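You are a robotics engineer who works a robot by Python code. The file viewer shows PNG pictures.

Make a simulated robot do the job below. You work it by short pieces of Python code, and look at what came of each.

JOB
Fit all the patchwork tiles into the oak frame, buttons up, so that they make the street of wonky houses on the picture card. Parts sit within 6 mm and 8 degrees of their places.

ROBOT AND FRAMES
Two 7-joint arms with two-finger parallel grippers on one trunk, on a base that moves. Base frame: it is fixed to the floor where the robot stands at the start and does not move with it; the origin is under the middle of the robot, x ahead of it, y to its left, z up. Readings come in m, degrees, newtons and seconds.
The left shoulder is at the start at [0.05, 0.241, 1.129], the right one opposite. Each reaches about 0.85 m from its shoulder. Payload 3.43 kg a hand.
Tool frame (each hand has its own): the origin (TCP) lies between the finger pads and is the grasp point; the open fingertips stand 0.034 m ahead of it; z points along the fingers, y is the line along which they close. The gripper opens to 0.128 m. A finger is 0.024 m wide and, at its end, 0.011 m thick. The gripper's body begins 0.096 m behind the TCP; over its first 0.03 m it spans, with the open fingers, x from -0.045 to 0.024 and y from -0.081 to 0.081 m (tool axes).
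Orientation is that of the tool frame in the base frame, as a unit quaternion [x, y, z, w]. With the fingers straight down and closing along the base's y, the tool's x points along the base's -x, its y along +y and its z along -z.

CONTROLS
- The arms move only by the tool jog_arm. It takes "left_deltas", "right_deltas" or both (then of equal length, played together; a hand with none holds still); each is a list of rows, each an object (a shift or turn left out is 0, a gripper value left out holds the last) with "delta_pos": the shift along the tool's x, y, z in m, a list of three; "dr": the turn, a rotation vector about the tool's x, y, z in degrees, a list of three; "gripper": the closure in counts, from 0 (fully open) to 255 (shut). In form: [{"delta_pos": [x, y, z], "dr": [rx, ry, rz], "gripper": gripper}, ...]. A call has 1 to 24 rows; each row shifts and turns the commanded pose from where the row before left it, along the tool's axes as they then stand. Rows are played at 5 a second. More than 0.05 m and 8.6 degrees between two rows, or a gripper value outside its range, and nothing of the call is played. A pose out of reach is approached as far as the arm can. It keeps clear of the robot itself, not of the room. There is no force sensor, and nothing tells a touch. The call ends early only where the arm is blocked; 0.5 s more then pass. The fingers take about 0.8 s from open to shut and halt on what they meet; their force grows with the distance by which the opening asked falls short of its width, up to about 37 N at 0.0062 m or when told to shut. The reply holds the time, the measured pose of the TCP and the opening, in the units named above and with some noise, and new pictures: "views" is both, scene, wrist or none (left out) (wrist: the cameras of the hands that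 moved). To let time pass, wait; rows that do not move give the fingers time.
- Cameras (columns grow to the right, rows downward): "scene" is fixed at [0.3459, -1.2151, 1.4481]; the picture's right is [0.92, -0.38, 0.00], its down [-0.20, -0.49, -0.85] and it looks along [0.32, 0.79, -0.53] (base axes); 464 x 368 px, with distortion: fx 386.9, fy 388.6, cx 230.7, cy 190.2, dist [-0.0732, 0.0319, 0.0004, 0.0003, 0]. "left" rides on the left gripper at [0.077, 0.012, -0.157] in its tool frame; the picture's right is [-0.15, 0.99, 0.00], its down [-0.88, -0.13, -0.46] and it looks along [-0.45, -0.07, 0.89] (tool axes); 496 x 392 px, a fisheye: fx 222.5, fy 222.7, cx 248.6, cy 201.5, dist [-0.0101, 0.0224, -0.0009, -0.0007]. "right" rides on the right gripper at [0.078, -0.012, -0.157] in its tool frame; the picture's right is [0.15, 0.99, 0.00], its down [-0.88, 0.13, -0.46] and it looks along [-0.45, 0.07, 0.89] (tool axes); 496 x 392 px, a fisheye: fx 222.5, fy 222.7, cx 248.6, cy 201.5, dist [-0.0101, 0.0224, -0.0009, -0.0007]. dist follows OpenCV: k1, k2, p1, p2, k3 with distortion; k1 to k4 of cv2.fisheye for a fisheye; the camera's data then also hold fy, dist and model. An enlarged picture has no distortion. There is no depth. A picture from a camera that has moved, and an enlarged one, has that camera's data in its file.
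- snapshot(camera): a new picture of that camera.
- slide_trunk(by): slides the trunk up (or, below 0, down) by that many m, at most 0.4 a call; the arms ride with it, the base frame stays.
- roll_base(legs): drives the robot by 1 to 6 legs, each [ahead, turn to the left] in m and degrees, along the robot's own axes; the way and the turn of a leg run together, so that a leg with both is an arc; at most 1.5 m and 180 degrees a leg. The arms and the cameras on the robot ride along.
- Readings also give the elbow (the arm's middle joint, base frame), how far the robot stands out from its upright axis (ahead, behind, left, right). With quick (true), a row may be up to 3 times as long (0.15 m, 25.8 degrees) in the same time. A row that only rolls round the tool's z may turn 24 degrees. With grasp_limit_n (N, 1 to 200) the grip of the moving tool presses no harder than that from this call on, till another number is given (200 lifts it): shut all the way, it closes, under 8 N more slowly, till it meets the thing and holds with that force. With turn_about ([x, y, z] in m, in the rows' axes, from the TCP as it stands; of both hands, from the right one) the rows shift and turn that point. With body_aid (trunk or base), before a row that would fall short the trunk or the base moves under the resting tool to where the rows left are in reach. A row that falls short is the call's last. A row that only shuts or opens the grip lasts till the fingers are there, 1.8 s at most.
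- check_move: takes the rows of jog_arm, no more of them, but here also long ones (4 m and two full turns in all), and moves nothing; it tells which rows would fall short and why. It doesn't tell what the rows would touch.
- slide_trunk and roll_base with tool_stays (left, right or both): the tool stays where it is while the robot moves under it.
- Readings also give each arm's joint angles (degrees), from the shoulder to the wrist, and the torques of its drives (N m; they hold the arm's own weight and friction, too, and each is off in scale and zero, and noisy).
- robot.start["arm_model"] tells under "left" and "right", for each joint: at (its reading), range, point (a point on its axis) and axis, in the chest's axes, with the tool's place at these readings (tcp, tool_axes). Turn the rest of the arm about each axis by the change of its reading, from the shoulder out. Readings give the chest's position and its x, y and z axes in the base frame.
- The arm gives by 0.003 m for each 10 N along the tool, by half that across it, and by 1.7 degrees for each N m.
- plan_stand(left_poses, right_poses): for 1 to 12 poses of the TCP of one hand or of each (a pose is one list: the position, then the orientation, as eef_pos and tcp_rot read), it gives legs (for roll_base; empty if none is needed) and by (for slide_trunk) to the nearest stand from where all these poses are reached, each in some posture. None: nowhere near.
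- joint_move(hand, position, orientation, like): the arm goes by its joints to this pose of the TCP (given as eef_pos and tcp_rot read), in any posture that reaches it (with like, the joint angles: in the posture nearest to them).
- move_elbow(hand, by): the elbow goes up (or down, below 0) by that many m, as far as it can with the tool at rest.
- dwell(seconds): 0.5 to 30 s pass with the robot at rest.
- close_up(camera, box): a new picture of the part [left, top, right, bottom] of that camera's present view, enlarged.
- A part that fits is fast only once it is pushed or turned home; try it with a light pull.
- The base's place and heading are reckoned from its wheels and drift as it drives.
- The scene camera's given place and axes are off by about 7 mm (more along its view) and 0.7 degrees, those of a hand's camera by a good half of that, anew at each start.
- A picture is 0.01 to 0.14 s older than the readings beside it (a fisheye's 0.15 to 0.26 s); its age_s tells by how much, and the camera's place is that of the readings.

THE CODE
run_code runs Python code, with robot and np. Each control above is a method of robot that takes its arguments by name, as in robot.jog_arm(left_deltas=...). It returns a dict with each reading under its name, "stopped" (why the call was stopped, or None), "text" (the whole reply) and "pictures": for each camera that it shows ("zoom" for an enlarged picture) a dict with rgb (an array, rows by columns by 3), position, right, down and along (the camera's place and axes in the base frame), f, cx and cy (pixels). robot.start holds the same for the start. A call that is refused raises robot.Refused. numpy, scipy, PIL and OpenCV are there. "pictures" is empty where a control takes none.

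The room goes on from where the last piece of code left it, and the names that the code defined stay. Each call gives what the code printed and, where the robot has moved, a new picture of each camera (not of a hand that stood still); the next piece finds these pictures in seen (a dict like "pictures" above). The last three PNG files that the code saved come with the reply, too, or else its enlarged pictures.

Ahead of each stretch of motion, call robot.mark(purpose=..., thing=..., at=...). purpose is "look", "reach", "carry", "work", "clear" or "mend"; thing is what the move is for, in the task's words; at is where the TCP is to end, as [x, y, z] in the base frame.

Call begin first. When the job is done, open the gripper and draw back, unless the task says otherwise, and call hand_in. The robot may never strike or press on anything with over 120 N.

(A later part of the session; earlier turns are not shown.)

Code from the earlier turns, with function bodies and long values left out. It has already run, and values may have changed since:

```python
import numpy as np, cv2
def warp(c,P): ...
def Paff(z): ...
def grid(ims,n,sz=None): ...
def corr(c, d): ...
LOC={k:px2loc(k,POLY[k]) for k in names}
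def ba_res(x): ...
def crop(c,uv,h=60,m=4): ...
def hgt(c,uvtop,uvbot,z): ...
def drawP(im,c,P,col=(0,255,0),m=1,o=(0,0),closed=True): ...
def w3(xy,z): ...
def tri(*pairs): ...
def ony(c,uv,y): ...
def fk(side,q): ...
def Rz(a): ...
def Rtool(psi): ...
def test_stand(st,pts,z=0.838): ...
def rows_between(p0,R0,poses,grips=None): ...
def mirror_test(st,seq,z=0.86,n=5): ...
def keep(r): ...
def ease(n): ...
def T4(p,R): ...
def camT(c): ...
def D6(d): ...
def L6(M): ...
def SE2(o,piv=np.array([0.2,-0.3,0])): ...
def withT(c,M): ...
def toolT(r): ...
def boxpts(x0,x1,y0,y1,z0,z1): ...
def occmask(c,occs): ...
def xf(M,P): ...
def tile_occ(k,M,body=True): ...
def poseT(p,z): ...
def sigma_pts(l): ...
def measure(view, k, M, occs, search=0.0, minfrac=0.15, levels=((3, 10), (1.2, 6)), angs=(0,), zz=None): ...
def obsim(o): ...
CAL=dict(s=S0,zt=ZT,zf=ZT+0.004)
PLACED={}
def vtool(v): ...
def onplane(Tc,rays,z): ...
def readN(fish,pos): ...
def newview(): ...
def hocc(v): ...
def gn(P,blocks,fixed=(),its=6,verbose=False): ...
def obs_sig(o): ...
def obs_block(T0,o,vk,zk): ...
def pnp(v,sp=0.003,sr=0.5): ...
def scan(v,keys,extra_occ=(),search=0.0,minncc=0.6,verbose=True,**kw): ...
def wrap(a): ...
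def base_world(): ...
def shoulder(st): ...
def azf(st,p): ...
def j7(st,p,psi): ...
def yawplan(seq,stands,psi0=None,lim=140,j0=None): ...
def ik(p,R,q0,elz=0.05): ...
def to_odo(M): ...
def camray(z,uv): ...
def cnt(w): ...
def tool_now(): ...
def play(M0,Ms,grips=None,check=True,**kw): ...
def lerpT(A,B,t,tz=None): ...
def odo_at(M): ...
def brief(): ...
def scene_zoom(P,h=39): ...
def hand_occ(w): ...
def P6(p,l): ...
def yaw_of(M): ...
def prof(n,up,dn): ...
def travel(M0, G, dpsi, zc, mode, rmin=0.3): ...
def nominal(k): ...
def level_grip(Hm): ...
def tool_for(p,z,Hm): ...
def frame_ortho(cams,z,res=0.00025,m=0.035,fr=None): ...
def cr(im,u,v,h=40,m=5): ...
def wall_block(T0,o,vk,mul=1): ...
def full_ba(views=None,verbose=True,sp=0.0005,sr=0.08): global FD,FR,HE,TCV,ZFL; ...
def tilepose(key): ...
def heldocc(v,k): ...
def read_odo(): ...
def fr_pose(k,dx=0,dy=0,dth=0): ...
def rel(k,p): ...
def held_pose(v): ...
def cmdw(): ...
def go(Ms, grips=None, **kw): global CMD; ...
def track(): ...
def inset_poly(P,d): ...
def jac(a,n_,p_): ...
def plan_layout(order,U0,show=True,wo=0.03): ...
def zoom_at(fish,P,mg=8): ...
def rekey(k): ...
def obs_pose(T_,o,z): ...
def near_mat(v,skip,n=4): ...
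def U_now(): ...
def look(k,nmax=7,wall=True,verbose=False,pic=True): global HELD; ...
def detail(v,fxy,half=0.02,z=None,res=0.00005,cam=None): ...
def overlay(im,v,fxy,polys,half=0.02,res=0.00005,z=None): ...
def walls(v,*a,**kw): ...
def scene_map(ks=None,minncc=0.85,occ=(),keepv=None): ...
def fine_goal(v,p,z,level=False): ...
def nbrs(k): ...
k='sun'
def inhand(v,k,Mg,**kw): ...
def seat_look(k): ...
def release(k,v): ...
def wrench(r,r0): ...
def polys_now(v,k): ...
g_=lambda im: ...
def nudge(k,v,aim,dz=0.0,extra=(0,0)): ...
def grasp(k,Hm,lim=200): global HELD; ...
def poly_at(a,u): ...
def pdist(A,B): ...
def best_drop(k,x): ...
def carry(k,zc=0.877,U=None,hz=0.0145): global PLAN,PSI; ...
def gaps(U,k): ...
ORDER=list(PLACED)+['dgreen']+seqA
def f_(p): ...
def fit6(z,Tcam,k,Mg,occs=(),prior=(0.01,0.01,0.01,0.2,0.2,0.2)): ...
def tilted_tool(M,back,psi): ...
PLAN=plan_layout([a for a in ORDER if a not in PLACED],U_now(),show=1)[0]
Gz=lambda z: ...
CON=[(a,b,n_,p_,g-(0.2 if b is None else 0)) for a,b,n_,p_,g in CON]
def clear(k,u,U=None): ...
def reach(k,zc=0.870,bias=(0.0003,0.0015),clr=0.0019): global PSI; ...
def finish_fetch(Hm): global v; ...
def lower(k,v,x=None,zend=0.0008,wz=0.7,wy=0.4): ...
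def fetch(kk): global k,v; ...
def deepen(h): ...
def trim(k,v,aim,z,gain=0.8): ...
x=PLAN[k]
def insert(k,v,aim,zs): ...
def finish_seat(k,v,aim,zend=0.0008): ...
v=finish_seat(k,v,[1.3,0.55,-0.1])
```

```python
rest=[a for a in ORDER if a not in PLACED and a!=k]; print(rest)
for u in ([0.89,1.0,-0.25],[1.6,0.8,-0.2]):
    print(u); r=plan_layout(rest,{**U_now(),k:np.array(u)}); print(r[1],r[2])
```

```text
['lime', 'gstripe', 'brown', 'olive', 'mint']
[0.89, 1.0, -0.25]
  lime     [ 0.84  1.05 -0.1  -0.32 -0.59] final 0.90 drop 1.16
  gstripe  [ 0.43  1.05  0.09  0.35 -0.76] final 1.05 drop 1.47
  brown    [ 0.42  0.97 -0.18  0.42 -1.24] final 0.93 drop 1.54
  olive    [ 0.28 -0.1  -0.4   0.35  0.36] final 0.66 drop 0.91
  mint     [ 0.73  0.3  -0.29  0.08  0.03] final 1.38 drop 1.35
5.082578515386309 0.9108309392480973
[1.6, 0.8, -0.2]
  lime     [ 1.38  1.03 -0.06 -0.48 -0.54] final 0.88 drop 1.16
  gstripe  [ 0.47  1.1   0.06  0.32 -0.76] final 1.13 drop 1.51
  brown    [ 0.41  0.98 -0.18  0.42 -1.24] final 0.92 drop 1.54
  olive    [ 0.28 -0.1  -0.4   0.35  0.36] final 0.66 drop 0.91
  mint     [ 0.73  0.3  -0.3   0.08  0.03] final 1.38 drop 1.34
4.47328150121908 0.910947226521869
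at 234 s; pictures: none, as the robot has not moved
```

```python
if release(k,v): fetch('lime')
```

```text
release pwin w 0.0295 took 0.7 torques [11.04, 2.02, 6.36, 0.42, -0.02, 0.04, -0.03]
reach lime 13 rows
t 237.9 tcp [0.6367, -0.3944, 0.8321] w 0.0295 q [77.8, 46.8, -87.0, 118.4, -100.0, 89.1, 110.3] elbow [0.5918, -0.6891, 1.0815] chest z 1.1263
  read-cmd [-0.67 -1.62 -1.68] [-0.41  0.14  0.01]
  button in tool [ 0.4  0.6 36.5] by reading z 34.2 [0.97, 0.98, 0.98] torques [11.51, 0.76, 5.81, 1.02, -0.08, 0.0, -0.03]
  width 0.012 took 0.8
in hand lime ncc 0.99 frac 0.29 pos [ 0.46 -0.15 35.62] tilt [0.   0.31] moved [ 0.1  -0.11 -0.92] [0.11 0.14 0.15] sd [0.02 0.03 0.08] [0.07 0.1  0.02]
  scene pwin ncc 0.99 change [ 0.18 -0.14  0.01] shape 0.02 
  map {'dgreen': [0.2, 0.76, -0.07], 'pdoor': [0.74, 0.67, 0.02], 'ywin': [1.48, 0.4, -0.23], 'tdoor': [1.29, -0.31, -0.05], 'pwin': [1.07, 0.87, -0.25]}
  lime     [ 0.98  1.03 -0.1  -0.36 -0.57] final 0.87 drop 1.15
  drop [-0.42 -0.5 ] {'dgreen': 1.33, 'pdoor': 1.8, 'ywin': 2.32, 'pwin': 1.38, 'bottom': 1.33} final {'dgreen': 0.96, 'pdoor': 1.15, 'ywin': 2.25, 'pwin': 1.01, 'bottom': 1.75}
carry lime 24 rows
t 244.2 tcp [0.6888, -0.5956, 0.853] w 0.012 q [75.6, 77.9, -81.8, 113.0, -95.0, 85.8, -69.4] elbow [0.475, -0.8057, 1.1122] chest z 1.1305
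  read-cmd [ 0.2  -0.6   0.62] [ 0.12  0.05 -0.11]
in hand lime ncc 0.98 frac 0.29 pos [ 0.36 -0.17 36.  ] tilt [0.05 0.35] moved [0.   0.07 0.02] [-0.05  0.02 -0.04] sd [0.02 0.03 0.09] [0.07 0.12 0.02]
  refs [('dgreen', 0.02), ('pdoor', 0.02), ('pwin', 0.01), ('navy', 0.02), ('red', 0.02), ('white', 0.02)] walls 0
  tile at [ 0.14  0.01 -0.25] z 14.58 gaps {'dgreen': 1.66, 'pdoor': 2.48, 'ywin': 2.62, 'pwin': 1.79, 'bottom': 0.87} torques [9.01, 2.62, 6.1, 0.48, 0.04, 0.04, -0.04]
at 244 s; pictures: scene, right, a.png
```

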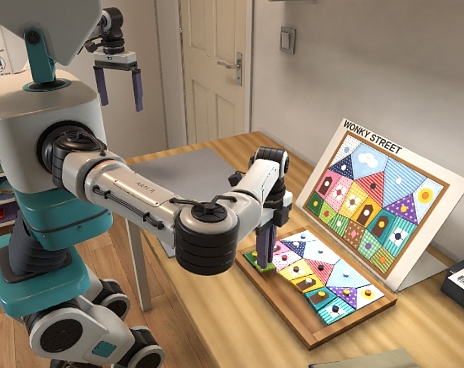

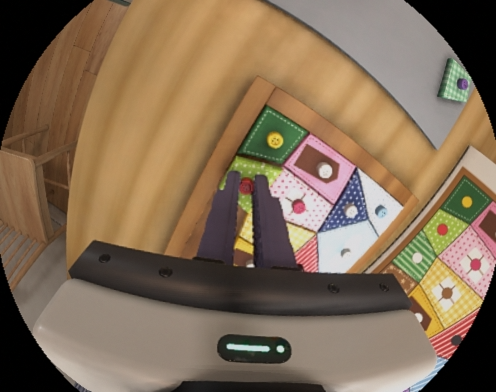

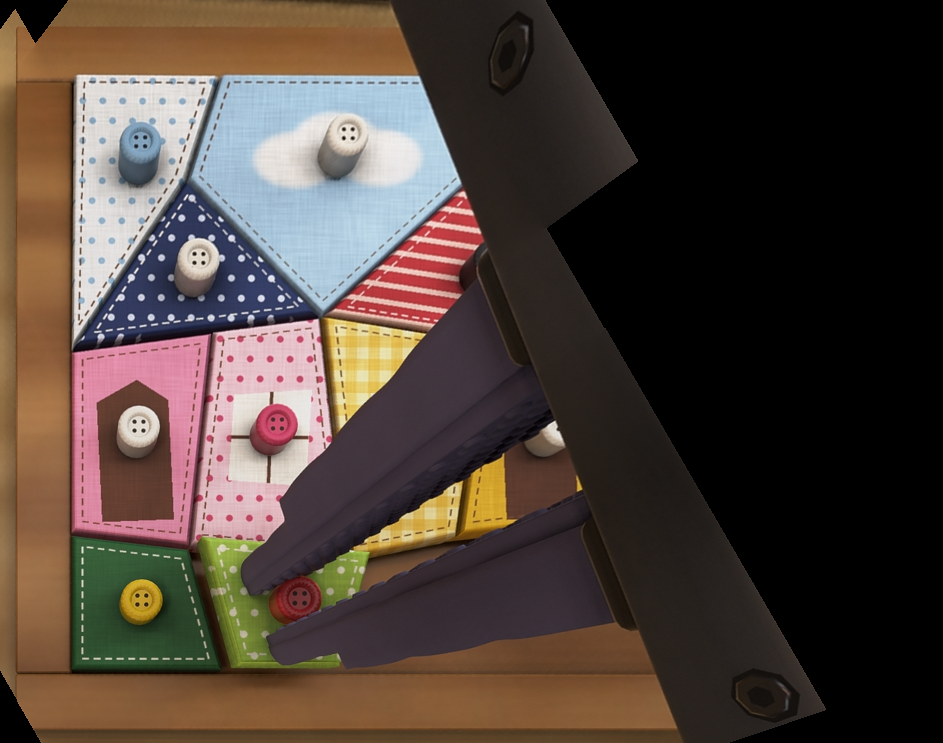

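```python
v=trim(k,v,[0.6,0.35,-0.1],0.0113,1.0)
```

```text
read-cmd [-0.02 -2.39  1.8 ] [ 0.05 -0.01  0.34]
in hand lime ncc 0.98 frac 0.29 pos [ 0.37 -0.18 35.99] tilt [0.06 0.36] moved [-0.09  0.15  0.41] [-0.01  0.01 -0.01] sd [0.02 0.03 0.09] [0.07 0.12 0.02]
  refs [('dgreen', 0.03), ('pdoor', 0.01), ('pwin', 0.04), ('navy', 0.04), ('ydoor', 0.07), ('red', 0.09), ('white', 0.02)] walls 0
  tile at [ 0.26 -0.02  0.26] z 12.03 gaps {'dgreen': 1.61, 'pdoor': 2.43, 'ywin': 2.29, 'pwin': 1.46, 'bottom': 0.99} torques [8.92, 2.56, 6.07, 0.51, 0.02, 0.03, -0.03]
at 246 s; pictures: scene, a.png
```

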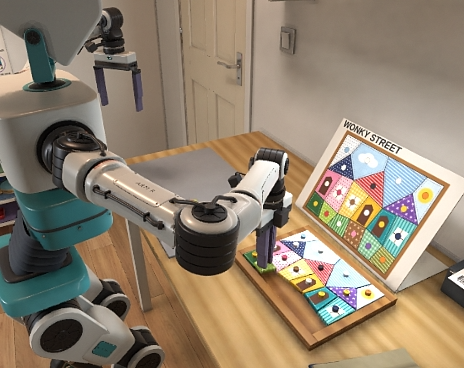

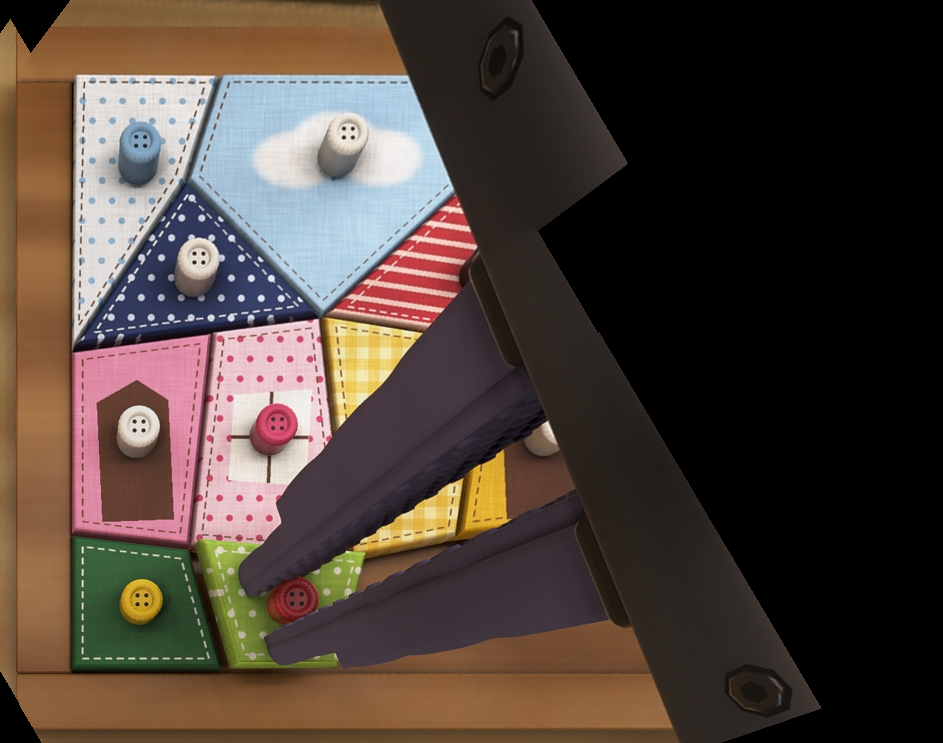

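```python
v=insert(k,v,[0.5,0.15,0.0],[0.0115,0.0108,0.0099,0.0088,0.0075,0.006,0.0048])
```

```text
read-cmd [ 0.06 -0.88  0.23] [ 0.03  0.05 -0.17]
in hand lime ncc 0.98 frac 0.29 pos [ 0.4  -0.17 35.96] tilt [0.05 0.34] moved [-0.08  0.18  0.42] [ 0.01 -0.02 -0.01] sd [0.02 0.03 0.09] [0.07 0.12 0.02]
  refs [('dgreen', 0.03), ('pdoor', 0.01), ('pwin', 0.02), ('navy', 0.05), ('ydoor', 0.08), ('red', 0.03), ('white', 0.03)] walls 0
  tile at [ 0.3   0.13 -0.26] z 3.75 gaps {'dgreen': 1.6, 'pdoor': 2.28, 'ywin': 2.49, 'pwin': 1.65, 'bottom': 1.02} torques [8.86, 2.98, 6.07, 0.52, 0.02, 0.04, -0.05]
at 248 s; pictures: scene, right, a.png
```

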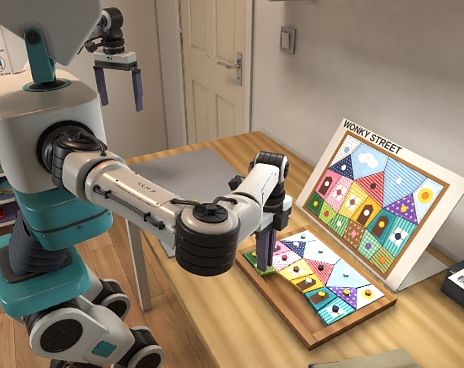

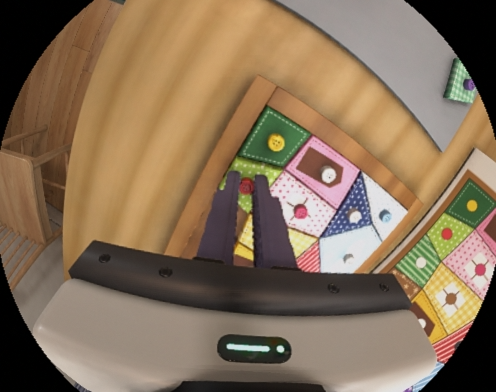

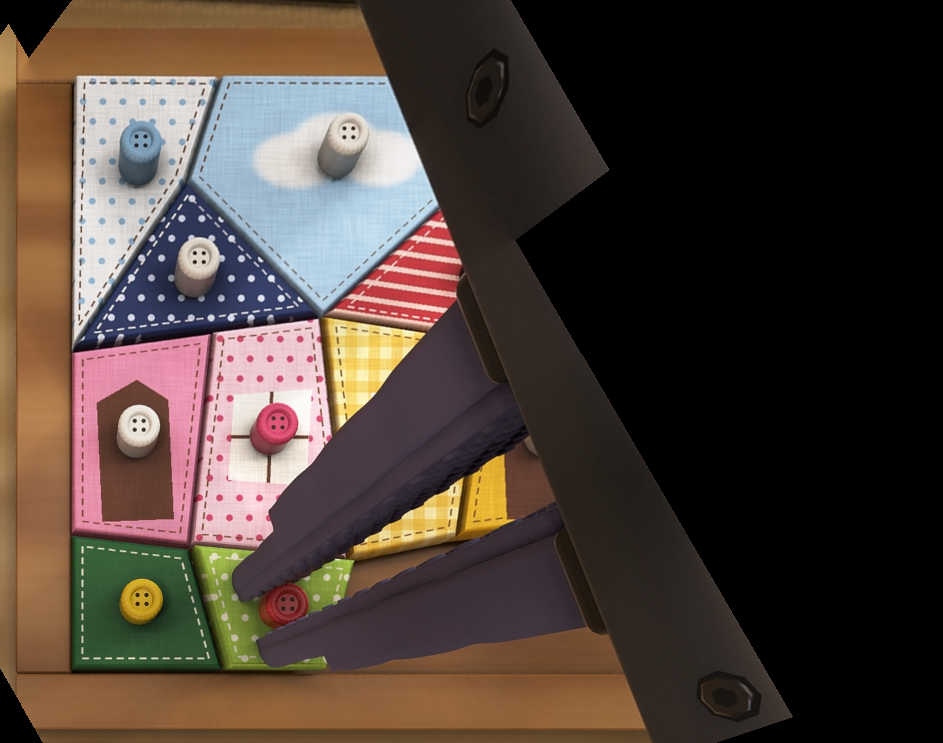

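```python
v=finish_seat(k,v,[0.85,1.25,-0.15],zend=0.0004)
```

```text
read-cmd [-0.77 -0.75  0.27] [ 0.04  0.15 -0.06]
  scene: no match dgreen None
  scene: no match pdoor None
in hand lime ncc 0.98 frac 0.29 pos [ 0.41 -0.19 35.95] tilt [0.06 0.32] moved [-0.11  0.15  0.42] [-0.   -0.02 -0.02] sd [0.02 0.03 0.09] [0.07 0.12 0.02]
  refs [('dgreen', 0.02), ('pdoor', 0.04), ('pwin', 0.06), ('ywin', 0.08), ('navy', 0.03), ('ydoor', 0.08), ('red', 0.05)] walls 0
  tile at [ 1.31  1.43 -0.26] z 0.86 gaps {'dgreen': 0.61, 'pdoor': 0.64, 'ywin': 2.34, 'pwin': 0.76, 'bottom': 2.03} torques [8.74, 2.99, 6.01, 0.9, 0.14, -0.05, -0.03]
  seat err [-0.25 -0.83  0.63] -0.08
at 250 s; pictures: scene, right, a.png
```

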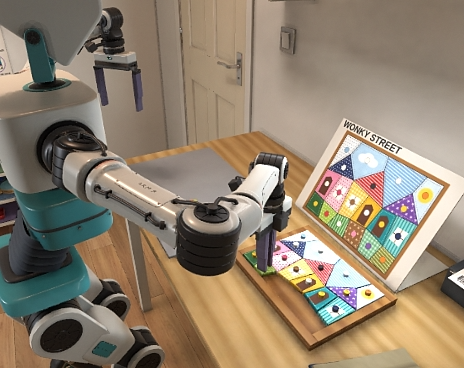

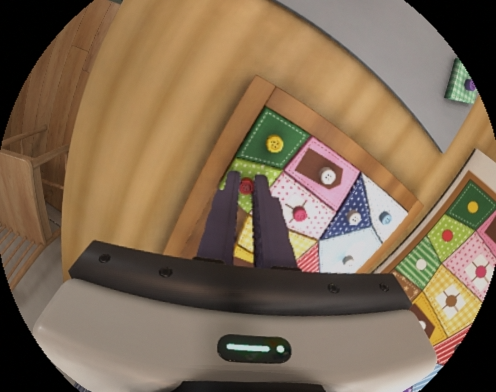

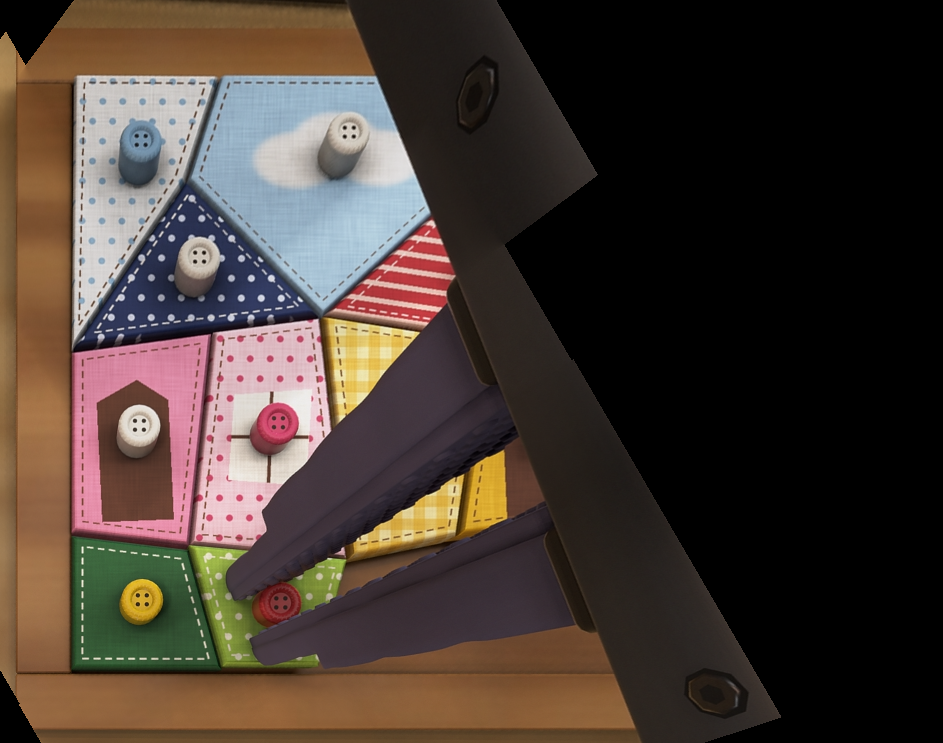

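```python
if release(k,v): fetch('gstripe')
```

```text
release lime w 0.0304 took 0.6 torques [8.65, 2.73, 6.18, 0.54, 0.02, 0.04, -0.02]
reach gstripe 16 rows
t 253.9 tcp [0.5546, -0.2025, 0.8336] w 0.0304 q [79.0, 9.4, -90.0, 104.1, -101.0, 90.8, -11.7] elbow [0.6279, -0.4923, 1.0695] chest z 1.1272
  read-cmd [-1.76 -2.12 -0.27] [0.08 0.09 0.1 ]
  button in tool [ 0.4  0.1 36.3] by reading z 35.6 [0.98, 0.99] torques [12.38, -0.96, 6.08, 1.3, -0.07, 0.05, 0.02]
  width 0.0126 took 0.7
in hand gstripe ncc 0.98 frac 0.19 pos [-0.47  0.01 36.02] tilt [0.35 1.24] moved [-0.02 -0.23 -0.39] [ 1.14  0.62 -0.38] sd [0.04 0.02 0.13] [0.15 0.11 0.03]
  scene dgreen ncc 0.99 change [-0.14 -0.03 -0.08] shape 0.06 MOVED
  scene lime ncc 0.99 change [-0.18  0.27  0.31] shape 0.05 MOVED
  map {'pdoor': [0.77, 0.67, -0.0], 'ywin': [1.48, 0.39, -0.23], 'tdoor': [1.29, -0.32, -0.05], 'pwin': [1.05, 0.88, -0.27], 'lime': [1.12, 1.71, 0.05]}
  gstripe  [ 0.55  1.18 -0.03  0.25 -0.69] final 1.19 drop 1.59
  drop [ 0.25 -0.58] {'ydoor': 2.47, 'ywin': 1.59, 'pwin': 1.82, 'lime': 2.13, 'bottom': 1.59} final {'ydoor': 3.01, 'ywin': 1.71, 'pwin': 1.59, 'lime': 1.63, 'bottom': 1.34}
carry gstripe 19 rows
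t 259.1 tcp [0.6946, -0.6414, 0.8539] w 0.0126 q [73.2, 82.7, -78.9, 109.4, -94.1, 85.6, 15.7] elbow [0.4501, -0.8172, 1.1181] chest z 1.1299
  read-cmd [-0.35 -0.56  1.03] [-0.32 -0.02  0.31]
in hand gstripe ncc 0.98 frac 0.19 pos [-0.46  0.04 36.02] tilt [0.43 1.54] moved [ 0.23 -0.16  0.41] [ 0.26  0.16 -0.01] sd [0.04 0.03 0.13] [0.16 0.11 0.03]
  refs [('ywin', 0.03), ('pwin', 0.02), ('lime', 0.04), ('ydoor', 0.04), ('dgreen', 0.03), ('pdoor', 0.03), ('red', 0.07)] walls 0
  tile at [-0.02 -0.9   0.22] z 16.15 gaps {'ydoor': 2.83, 'ywin': 2.61, 'pwin': 3.52, 'lime': 3.71, 'bottom': 0.67} torques [7.81, 3.78, 6.13, 0.52, -0.05, -0.05, 0.01]
at 259 s; pictures: scene, right, a.png
```

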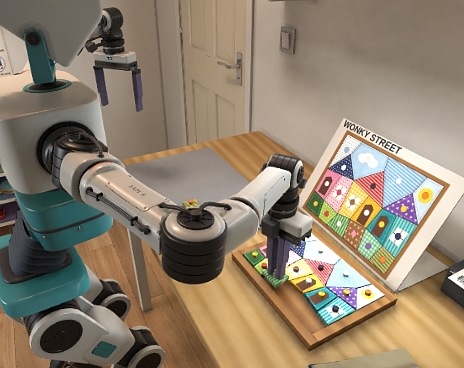

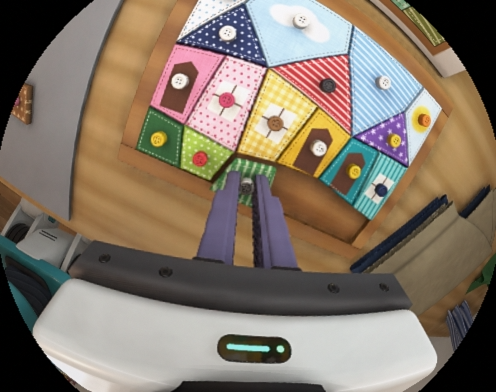

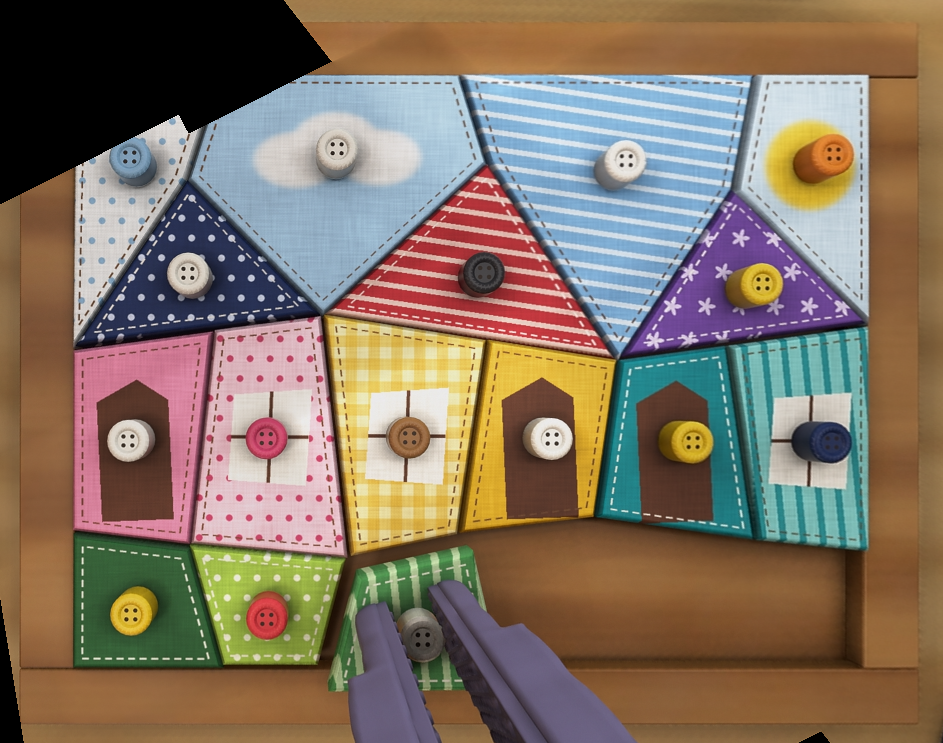

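```python
v=trim(k,v,[0.9,0.2,0.0],0.0118,1.0)
```

```text
read-cmd [-1.36 -0.85  0.98] [-0.4  -0.01  0.47]
in hand gstripe ncc 0.98 frac 0.19 pos [-0.49  0.03 36.09] tilt [0.42 1.57] moved [0.12 0.07 0.33] [ 0.03 -0.01 -0.  ] sd [0.04 0.03 0.13] [0.16 0.11 0.03]
  refs [('ywin', 0.05), ('pwin', 0.05), ('lime', 0.01), ('ydoor', 0.05), ('dgreen', 0.03), ('pdoor', 0.01), ('red', 0.04)] walls 0
  tile at [ 0.38 -0.02  0.22] z 10.71 gaps {'ydoor': 2.56, 'ywin': 2.04, 'pwin': 2.59, 'lime': 2.75, 'bottom': 1.08} torques [8.14, 3.32, 6.22, 0.42, 0.0, 0.03, -0.02]
at 261 s; pictures: scene, right, a.png
```

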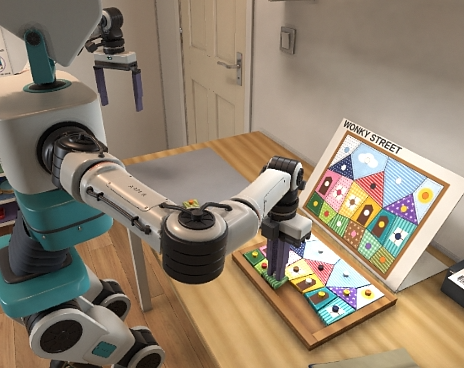

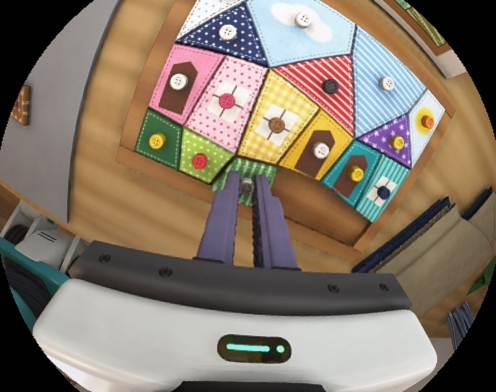

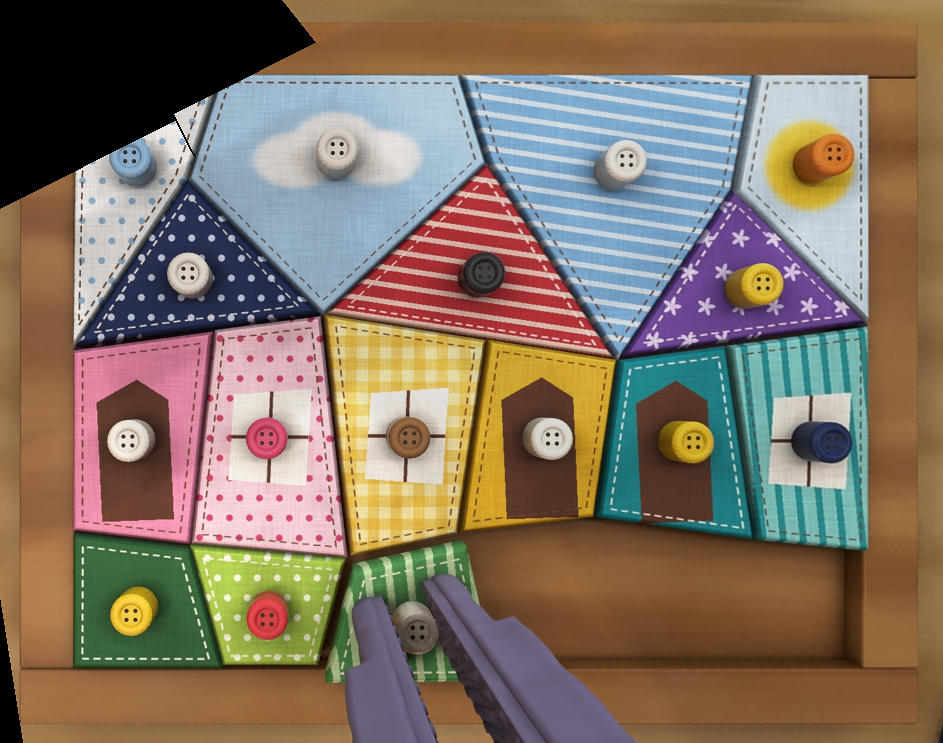

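```python
def seat_direct(k,v,drop,aim,zend=0.0006):
    q,zq=held_pose(v); h=zq-CAL['zf']; P=lambda a,z:fine_goal(v,fr_pose(k,*a),CAL['zf']+z); drop=np.array(drop,float); aim=np.array(aim,float)
    zs=[z for z in (0.0113,0.0102,0.009,0.0076,0.006) if z<h-0.0002]
    Ms=[P(drop,z) for z in zs]+[P(drop+(aim-drop)*t,z) for t,z in ((0.25,0.0044),(0.65,0.003),(0.95,0.0019),(1,zend+0.0004),(1,zend))]
    go(Ms); keep(robot.dwell(seconds=0.5)); track(); return seat_look(k)
v=seat_direct(k,v,[0.75,0.3,0.05],[0.65,1.5,0.0],zend=0.0009)
```

```text
read-cmd [-0.47 -1.78  0.49] [-0.31  0.1   0.22]
  scene ywin ncc 0.96 change [ 0.49 -0.45  0.1 ] shape 0.04 MOVED
  scene: no match pwin None
  scene: no match lime None
in hand gstripe ncc 0.98 frac 0.19 pos [-0.49  0.04 36.1 ] tilt [0.42 1.56] moved [0.15 0.07 0.39] [-0.01  0.01 -0.01] sd [0.04 0.03 0.13] [0.16 0.11 0.03]
  refs [('ywin', 0.08), ('pwin', 0.18), ('lime', 0.07), ('ydoor', 0.06), ('pdoor', 0.03), ('dgreen', 0.02), ('red', 0.05)] walls 0
  tile at [ 1.59  1.63 -0.29] z 1.33 gaps {'ydoor': 2.66, 'ywin': 0.81, 'pwin': 0.63, 'lime': 0.69, 'bottom': 2.24} torques [8.66, 2.89, 6.47, 0.24, -0.2, -0.14, -0.01]
  seat err [-0.26 -1.21  1.04] 0.21
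at 263 s; pictures: scene, right, a.png
```

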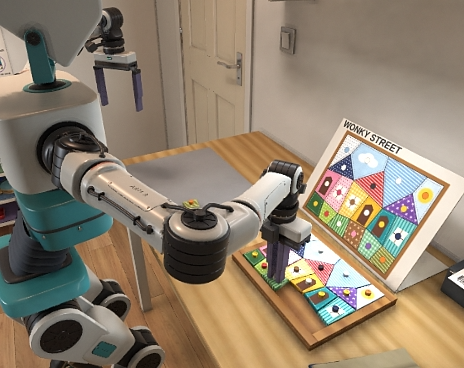

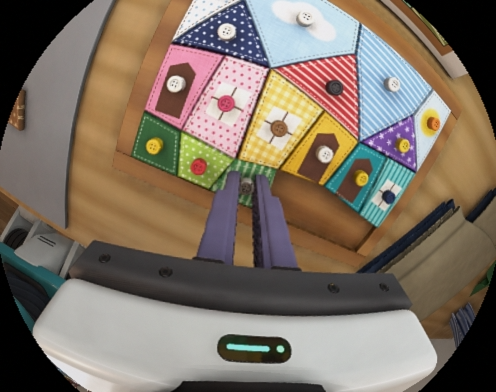

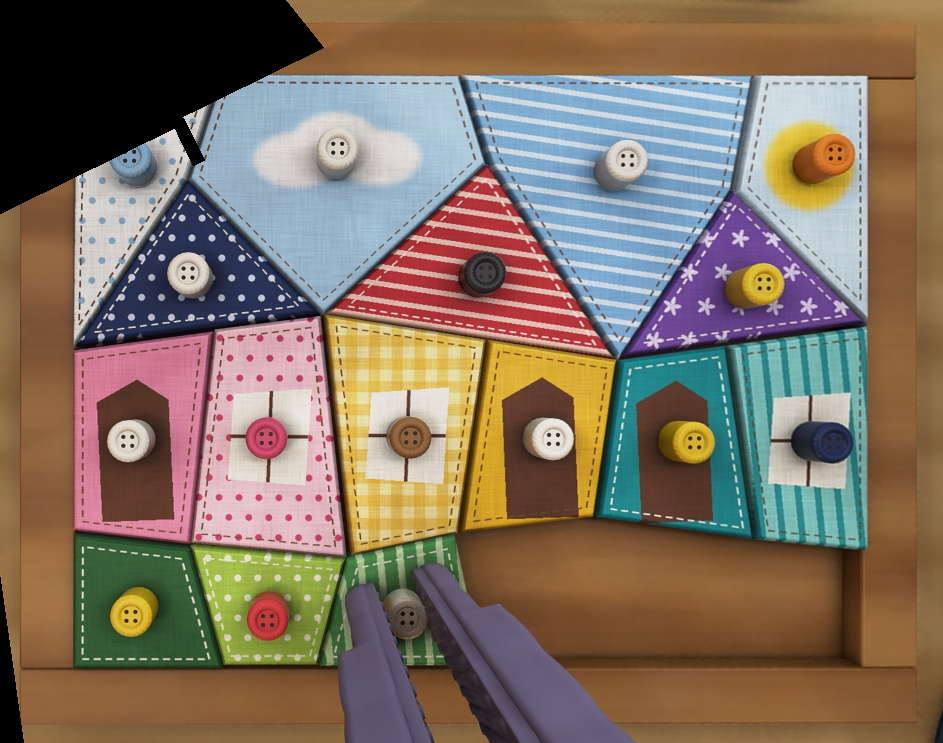

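```python
if release(k,v): fetch('brown')
```

```text
release gstripe w 0.0305 took 0.7 torques [8.3, 3.37, 6.22, 0.53, -0.01, 0.03, -0.02]
reach brown 15 rows
t 267.0 tcp [0.6333, -0.3179, 0.8352] w 0.0305 q [77.2, 32.4, -86.1, 110.7, -101.0, 91.1, 66.6] elbow [0.6175, -0.6189, 1.069] chest z 1.128
  read-cmd [ 0.7  -2.22  1.35] [-0.08  0.06  0.09]
  button in tool [-0.7 -0.9 37.8] by reading z 37.3 [0.96, 0.99, 0.98] torques [12.66, -0.05, 6.07, 1.41, -0.06, 0.01, 0.01]
  read-cmd [ 0.8  -1.42  0.51] [-0.02  0.23  0.04]
  width 0.0126 took 0.8
in hand brown ncc 0.98 frac 0.32 pos [ 0.42 -0.08 35.86] tilt [-0.09  0.53] moved [ 0.   -0.13 -0.6 ] [0.41 0.34 0.42] sd [0.02 0.01 0.06] [0.09 0.05 0.02]
  scene cloud ncc 0.96 change [0.12 0.06 0.15] shape 0.04 MOVED
  scene red ncc 0.99 change [ 0.27 -0.09  0.07] shape 0.03 MOVED
  scene pwin ncc 0.99 change [ 0.14  0.27 -0.16] shape 0.01 MOVED
  scene gstripe ncc 0.99 change [ 0.67 -0.16  0.34] shape 0.05 MOVED
  map {'ywin': [1.71, 0.11, -0.09], 'tdoor': [1.28, -0.32, -0.05], 'pwin': [1.2, 1.14, -0.41], 'lime': [1.0, 1.62, 0.04], 'gstripe': [2.26, 1.47, 0.05]}
  brown    [ 0.32  0.81 -0.25  0.52 -1.26] final 0.79 drop 1.51
  drop [ 0.67 -1.  ] {'ydoor': 1.66, 'ywin': 2.06, 'tdoor': 1.66, 'gstripe': 2.26, 'bottom': 1.66} final {'ydoor': 2.2, 'ywin': 2.14, 'tdoor': 2.81, 'gstripe': 1.14, 'bottom': 0.99}
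carry brown 17 rows
t 272.4 tcp [0.703, -0.689, 0.8545] w 0.0126 q [73.8, 86.1, -79.5, 103.4, -92.4, 84.7, 0.3] elbow [0.4352, -0.8242, 1.1201] chest z 1.1275
  read-cmd [0.01 0.68 1.82] [-0.05 -0.05 -0.04]
in hand brown ncc 0.98 frac 0.32 pos [ 0.42 -0.06 35.89] tilt [-0.04  0.56] moved [ 0.2  -0.05  0.37] [ 0.    0.06 -0.01] sd [0.02 0.01 0.06] [0.1  0.05 0.02]
  refs [('ydoor', 0.06), ('ywin', 0.14), ('gstripe', 0.04), ('tdoor', 0.03), ('red', 0.02), ('pwin', 0.03), ('lime', 0.02)] walls 0
  tile at [ 1.3  -0.13 -0.26] z 16.17 gaps {'ydoor': 1.34, 'ywin': 1.76, 'tdoor': 1.43, 'gstripe': 2.26, 'bottom': 1.96} torques [7.94, 3.06, 6.32, 0.24, 0.04, 0.05, -0.03]
at 272 s; pictures: scene, right, a.png
```

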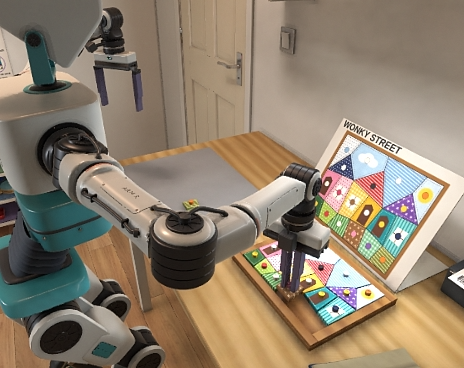

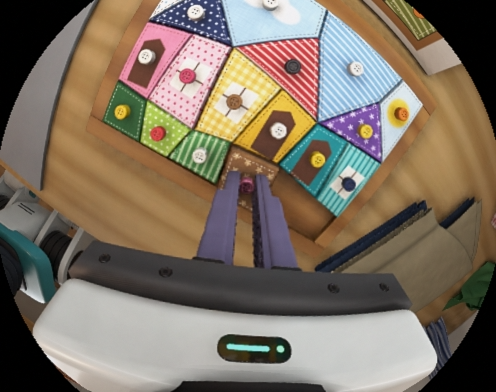

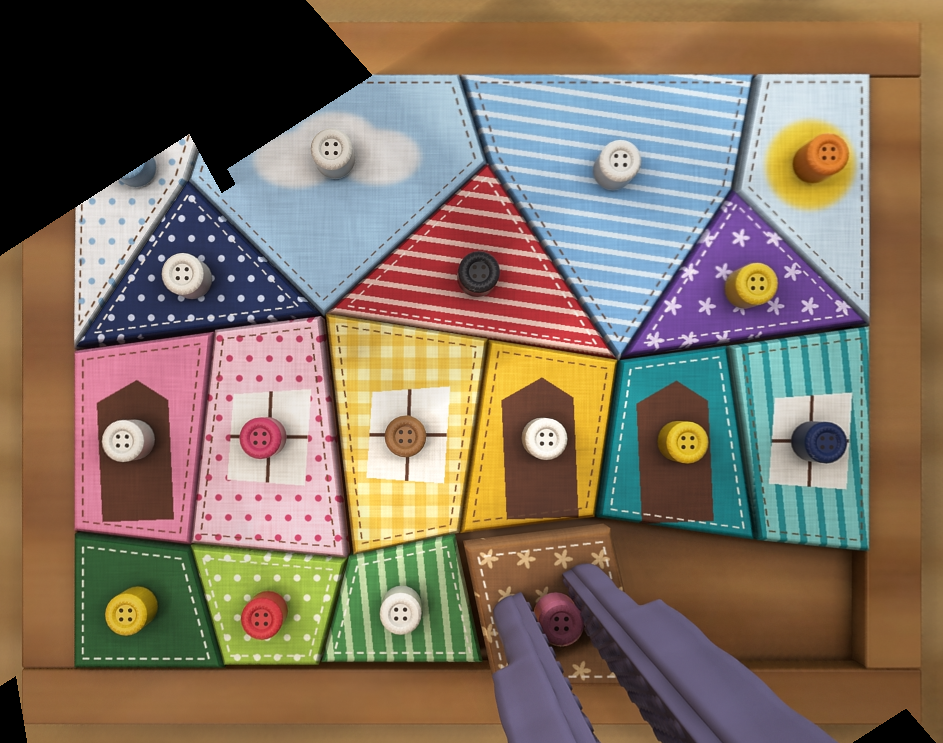

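```python
v=trim(k,v,[1.05,-0.1,-0.25],0.012,1.0)
```

```text
read-cmd [ 1.35 -0.03  2.08] [ 0.01 -0.02 -0.07]
in hand brown ncc 0.98 frac 0.32 pos [ 0.42 -0.06 35.9 ] tilt [-0.04  0.53] moved [0.14 0.08 0.39] [-0.02 -0.01 -0.  ] sd [0.02 0.01 0.06] [0.1  0.05 0.02]
  refs [('ydoor', 0.05), ('ywin', 0.09), ('gstripe', 0.02), ('tdoor', 0.02), ('red', 0.01), ('pwin', 0.01), ('lime', 0.03)] walls 0
  tile at [ 1.24 -0.05 -0.28] z 11.78 gaps {'ydoor': 1.38, 'ywin': 1.74, 'tdoor': 1.54, 'gstripe': 2.17, 'bottom': 1.9} torques [7.78, 3.47, 6.34, 0.3, -0.01, 0.02, -0.03]
at 274 s; pictures: scene, right, a.png
```

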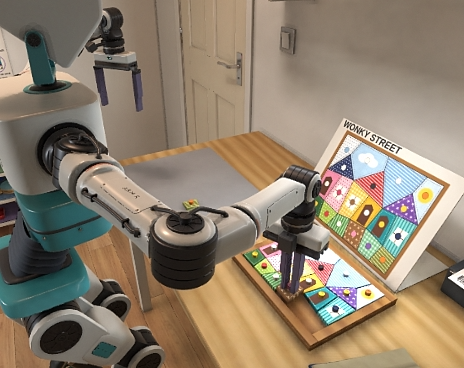

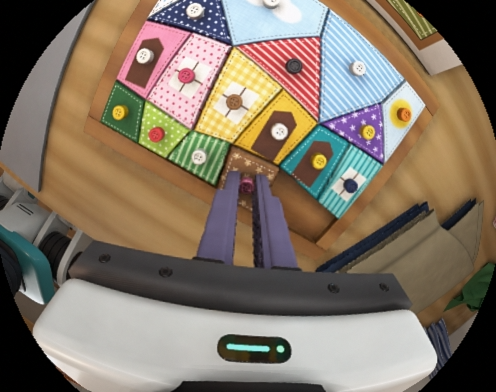

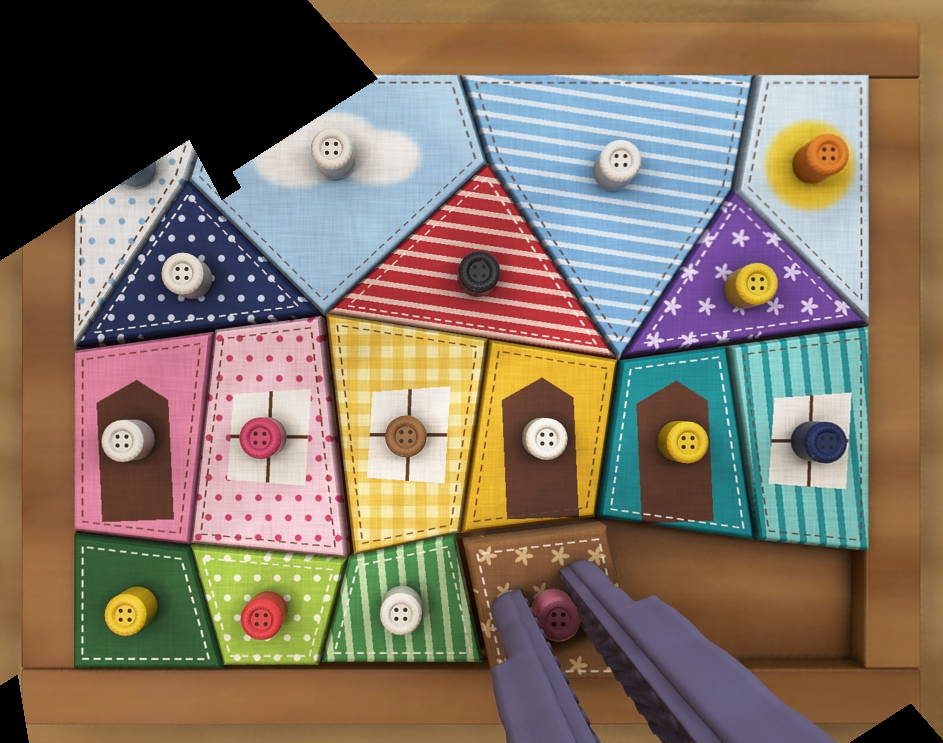

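```python
v=seat_direct(k,v,[1.05,0.0,-0.25],[0.45,1.2,-0.25],zend=0.0006)
```

```text
read-cmd [-0.23 -0.19  0.76] [-0.06 -0.07 -0.01]
  scene: no match ywin None
in hand brown ncc 0.98 frac 0.32 pos [ 0.41 -0.07 35.91] tilt [-0.03  0.54] moved [0.13 0.09 0.39] [ 0.    0.01 -0.01] sd [0.02 0.01 0.06] [0.1  0.05 0.02]
  refs [('ydoor', 0.06), ('ywin', 0.03), ('gstripe', 0.04), ('tdoor', 0.04), ('red', 0.02), ('pwin', 0.01), ('lime', 0.04)] walls 0
  tile at [-0.17 -0.96 -0.26] z -0.30 gaps {'ydoor': 2.89, 'ywin': 3.43, 'tdoor': 2.56, 'gstripe': 2.77, 'bottom': 0.49} torques [7.75, 4.04, 6.37, 0.27, -0.01, 0.02, -0.04]
  seat err [ 0.02 -1.77  0.6 ] -0.03
at 277 s; pictures: scene, right, a.png
```

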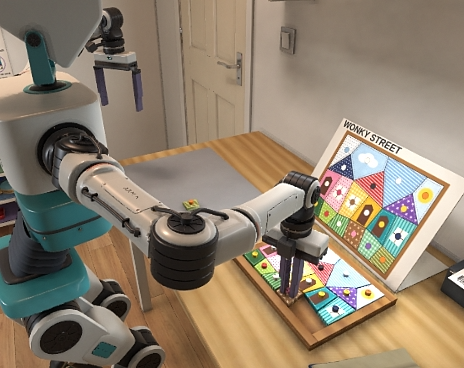

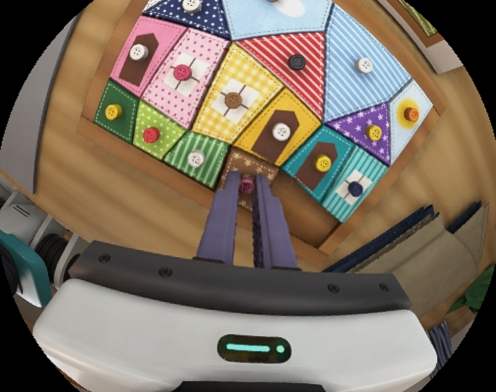

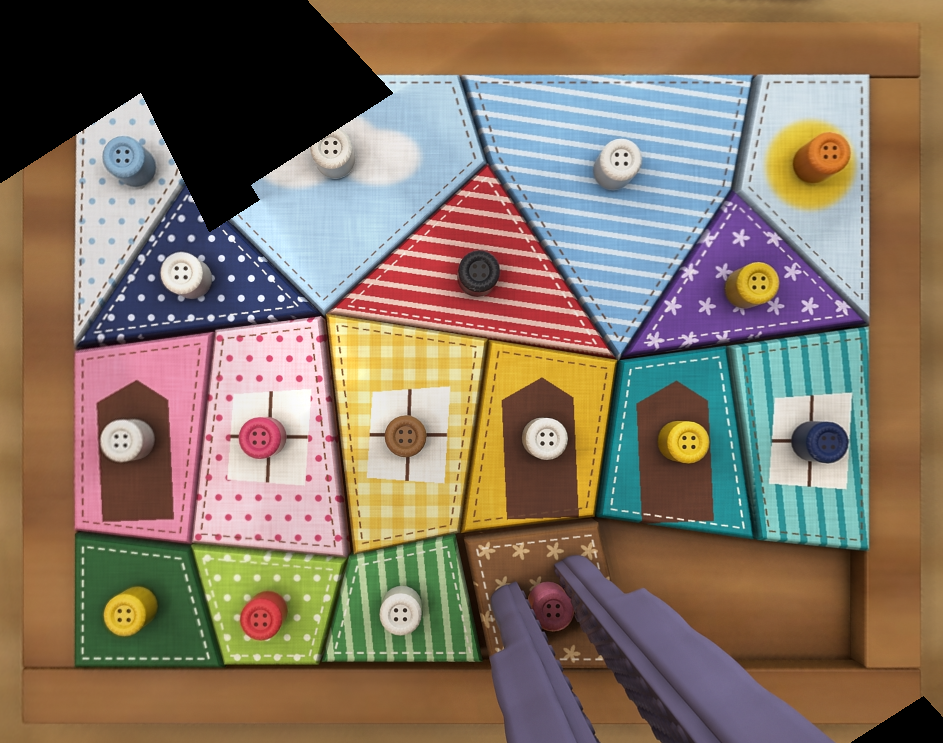

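```python
nudge(k,v,[0.2,1.1,-0.26],dz=0.0003); v=seat_look(k)
```

```text
read-cmd [ 1.01 -0.78  0.06] [ 0.01 -0.17 -0.15]
  scene: no match ywin None
  scene gstripe ncc 0.99 change [ 0.03  0.01 -0.25] shape 0.04 MOVED
in hand brown ncc 0.98 frac 0.32 pos [ 0.4  -0.05 35.92] tilt [-0.04  0.53] moved [0.14 0.07 0.39] [ 0.   -0.01 -0.01] sd [0.02 0.01 0.06] [0.1  0.05 0.02]
  refs [('ydoor', 0.03), ('ywin', 0.05), ('gstripe', 0.02), ('tdoor', 0.03), ('red', 0.0), ('pwin', 0.02), ('lime', 0.04)] walls 0
  tile at [ 0.58  1.79 -0.26] z 0.00 gaps {'ydoor': 1.81, 'ywin': 1.81, 'tdoor': 3.36, 'gstripe': 0.39, 'bottom': 1.24} torques [7.41, 4.12, 6.44, 0.25, 0.03, 0.01, -0.04]
  seat err [ 0.3  -1.06  0.59] -0.02
at 278 s; pictures: scene, a.png
```

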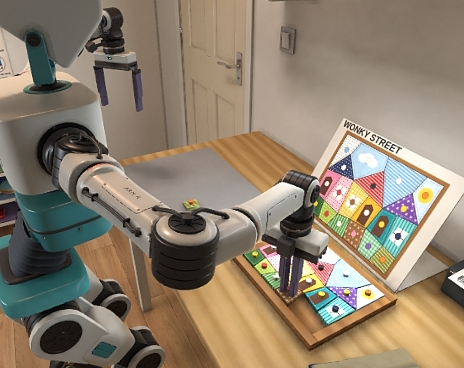

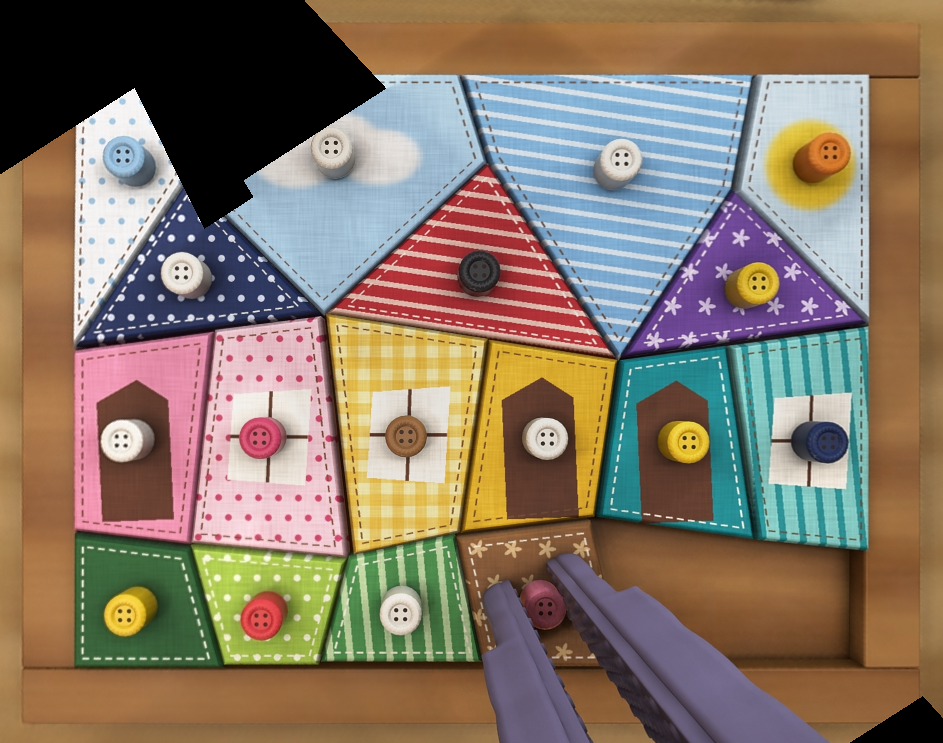

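```python
q,zq=held_pose(v); Uk={**U_now(),k:rel(k,q)}
for o in (['olive','mint'],['mint','olive']):
    r=plan_layout(o,Uk); print(o,r[1],r[2])
print({a:np.round(LOC[a]*1e3,1).tolist() for a in ('olive','mint')})
print([ (a,b,np.round(n_,2),round(g,2)) for a,b,n_,p_,g in CON if a in('olive','mint') or b in ('olive','mint')])
```

```text
olive    [ 0.3  -0.08 -0.4   0.34  0.38] final 0.68 drop 0.95
  mint     [ 0.72  0.34 -0.35  0.07  0.06] final 1.34 drop 1.28
['olive', 'mint'] 2.466715562520797 0.9492537086490818
  mint     [ 0.95  0.89 -0.28 -0.2  -0.88] final 0.73 drop 1.46
  olive    [ 0.58  0.27 -0.43  0.05  0.01] final 1.00 drop 0.98
['mint', 'olive'] 2.290681865988341 0.9837666879240233
{'olive': [[23.0, 17.9], [19.1, -21.9], [-21.1, -21.9], [-21.1, 26.0]], 'mint': [[28.1, 28.9], [20.0, -27.0], [-24.1, -19.0], [-24.1, 17.0]]}
[('ydoor', 'mint', array([-0.14, -0.99]), np.float64(1.23)), ('tdoor', 'mint', array([-0.99,  0.14]), np.float64(1.0)), ('tdoor', 'mint', array([-0.99,  0.14]), np.float64(1.0)), ('olive', 'tdoor', array([0.18, 0.98]), np.float64(1.19)), ('twin', 'mint', array([-0.14,  0.99]), np.float64(1.14)), ('olive', 'twin', array([ 1. , -0.1]), np.float64(1.0)), ('olive', 'twin', array([ 1. , -0.1]), np.float64(1.0)), ('brown', 'mint', array([ 0.22, -0.97]), np.float64(1.0)), ('brown', 'mint', array([ 0.22, -0.97]), np.float64(1.0)), ('mint', None, array([-1.,  0.]), np.float64(0.8)), ('mint', None, array([-1.,  0.]), np.float64(0.8)), ('mint', 'olive', array([-0.18, -0.98]), np.float64(1.0)), ('mint', 'olive', array([-0.18, -0.98]), np.float64(1.0)), ('olive', None, array([-1.,  0.]), np.float64(0.8)), ('olive', None, array([-1.,  0.]), np.float64(0.8)), ('olive', None, array([ 0., -1.]), np.float64(0.89)), ('olive', None, array([ 0., -1.]), np.float64(0.89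))]
at 278 s; pictures: none, as the robot has not moved
```

```python
if release(k,v): fetch('olive')
```

```text
release brown w 0.0294 took 0.8 torques [7.73, 3.57, 6.4, 0.22, 0.0, 0.01, -0.03]
reach olive 17 rows
t 282.5 tcp [0.6137, -0.2483, 0.8351] w 0.0294 q [77.9, 19.4, -87.0, 103.5, -101.2, 91.6, 67.3] elbow [0.63, -0.5486, 1.0663] chest z 1.1286
  read-cmd [-1.24 -2.37  1.27] [0.06 0.21 0.2 ]
  button in tool [ 1.8  0.7 38.9] by reading z 37.2 [0.97, 0.96] torques [13.06, 0.13, 6.04, 0.94, -0.09, -0.07, -0.1]
  read-cmd [-0.44 -1.17  0.64] [0.04 0.01 0.16]
  width 0.0124 took 0.8
in hand olive ncc 0.98 frac 0.27 pos [ 1.01 -0.25 35.96] tilt [-0.57  0.44] moved [-0.35  0.6   0.11] [ 0.19  0.47 -0.05] sd [0.03 0.04 0.13] [0.1  0.16 0.02]
  scene brown ncc 0.99 change [0.25 0.12 0.05] shape 0.04 
  map {'tdoor': [1.32, -0.22, -0.04], 'pwin': [1.16, 1.19, -0.42], 'lime': [1.0, 1.65, 0.03], 'gstripe': [2.23, 1.57, -0.08], 'brown': [0.83, 1.91, -0.21]}
  olive    [ 0.3  -0.08 -0.39  0.34  0.38] final 0.68 drop 0.95
  drop [0.5 1.5] {'twin': 1.45, 'tdoor': 1.56, 'bottom': 1.45, 'right': 2.18} final {'twin': 1.78, 'tdoor': 2.27, 'bottom': 0.95, 'right': 0.68}
carry olive 20 rows
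t 288.7 tcp [0.7093, -0.7819, 0.8539] w 0.0124 q [71.2, 90.0, -78.2, 90.2, -90.2, 83.4, -108.5] elbow [0.4195, -0.8296, 1.1254] chest z 1.1286
  read-cmd [-0.27 -1.57  1.12] [-0.18  0.26 -0.02]
in hand olive ncc 0.99 frac 0.30 pos [ 1.08 -0.29 39.29] tilt [-0.56  0.35] moved [-0.15  0.16 -2.93] [ 0.03 -0.08 -1.15] sd [0.03 0.04 0.12] [0.09 0.14 0.02]
  refs [('brown', 0.02), ('tdoor', 0.03), ('twin', 0.09), ('ydoor', 0.01), ('gstripe', 0.02), ('purple', 0.03), ('ywin', 0.02)] walls 0
  tile at [ 0.07  0.1  -1.59] z 12.57 gaps {'twin': 1.64, 'tdoor': 2.29, 'bottom': 0.29, 'right': 0.48} torques [7.18, 4.69, 6.38, -0.1, 0.02, 0.07, -0.02]
at 289 s; pictures: scene, right, a.png
```

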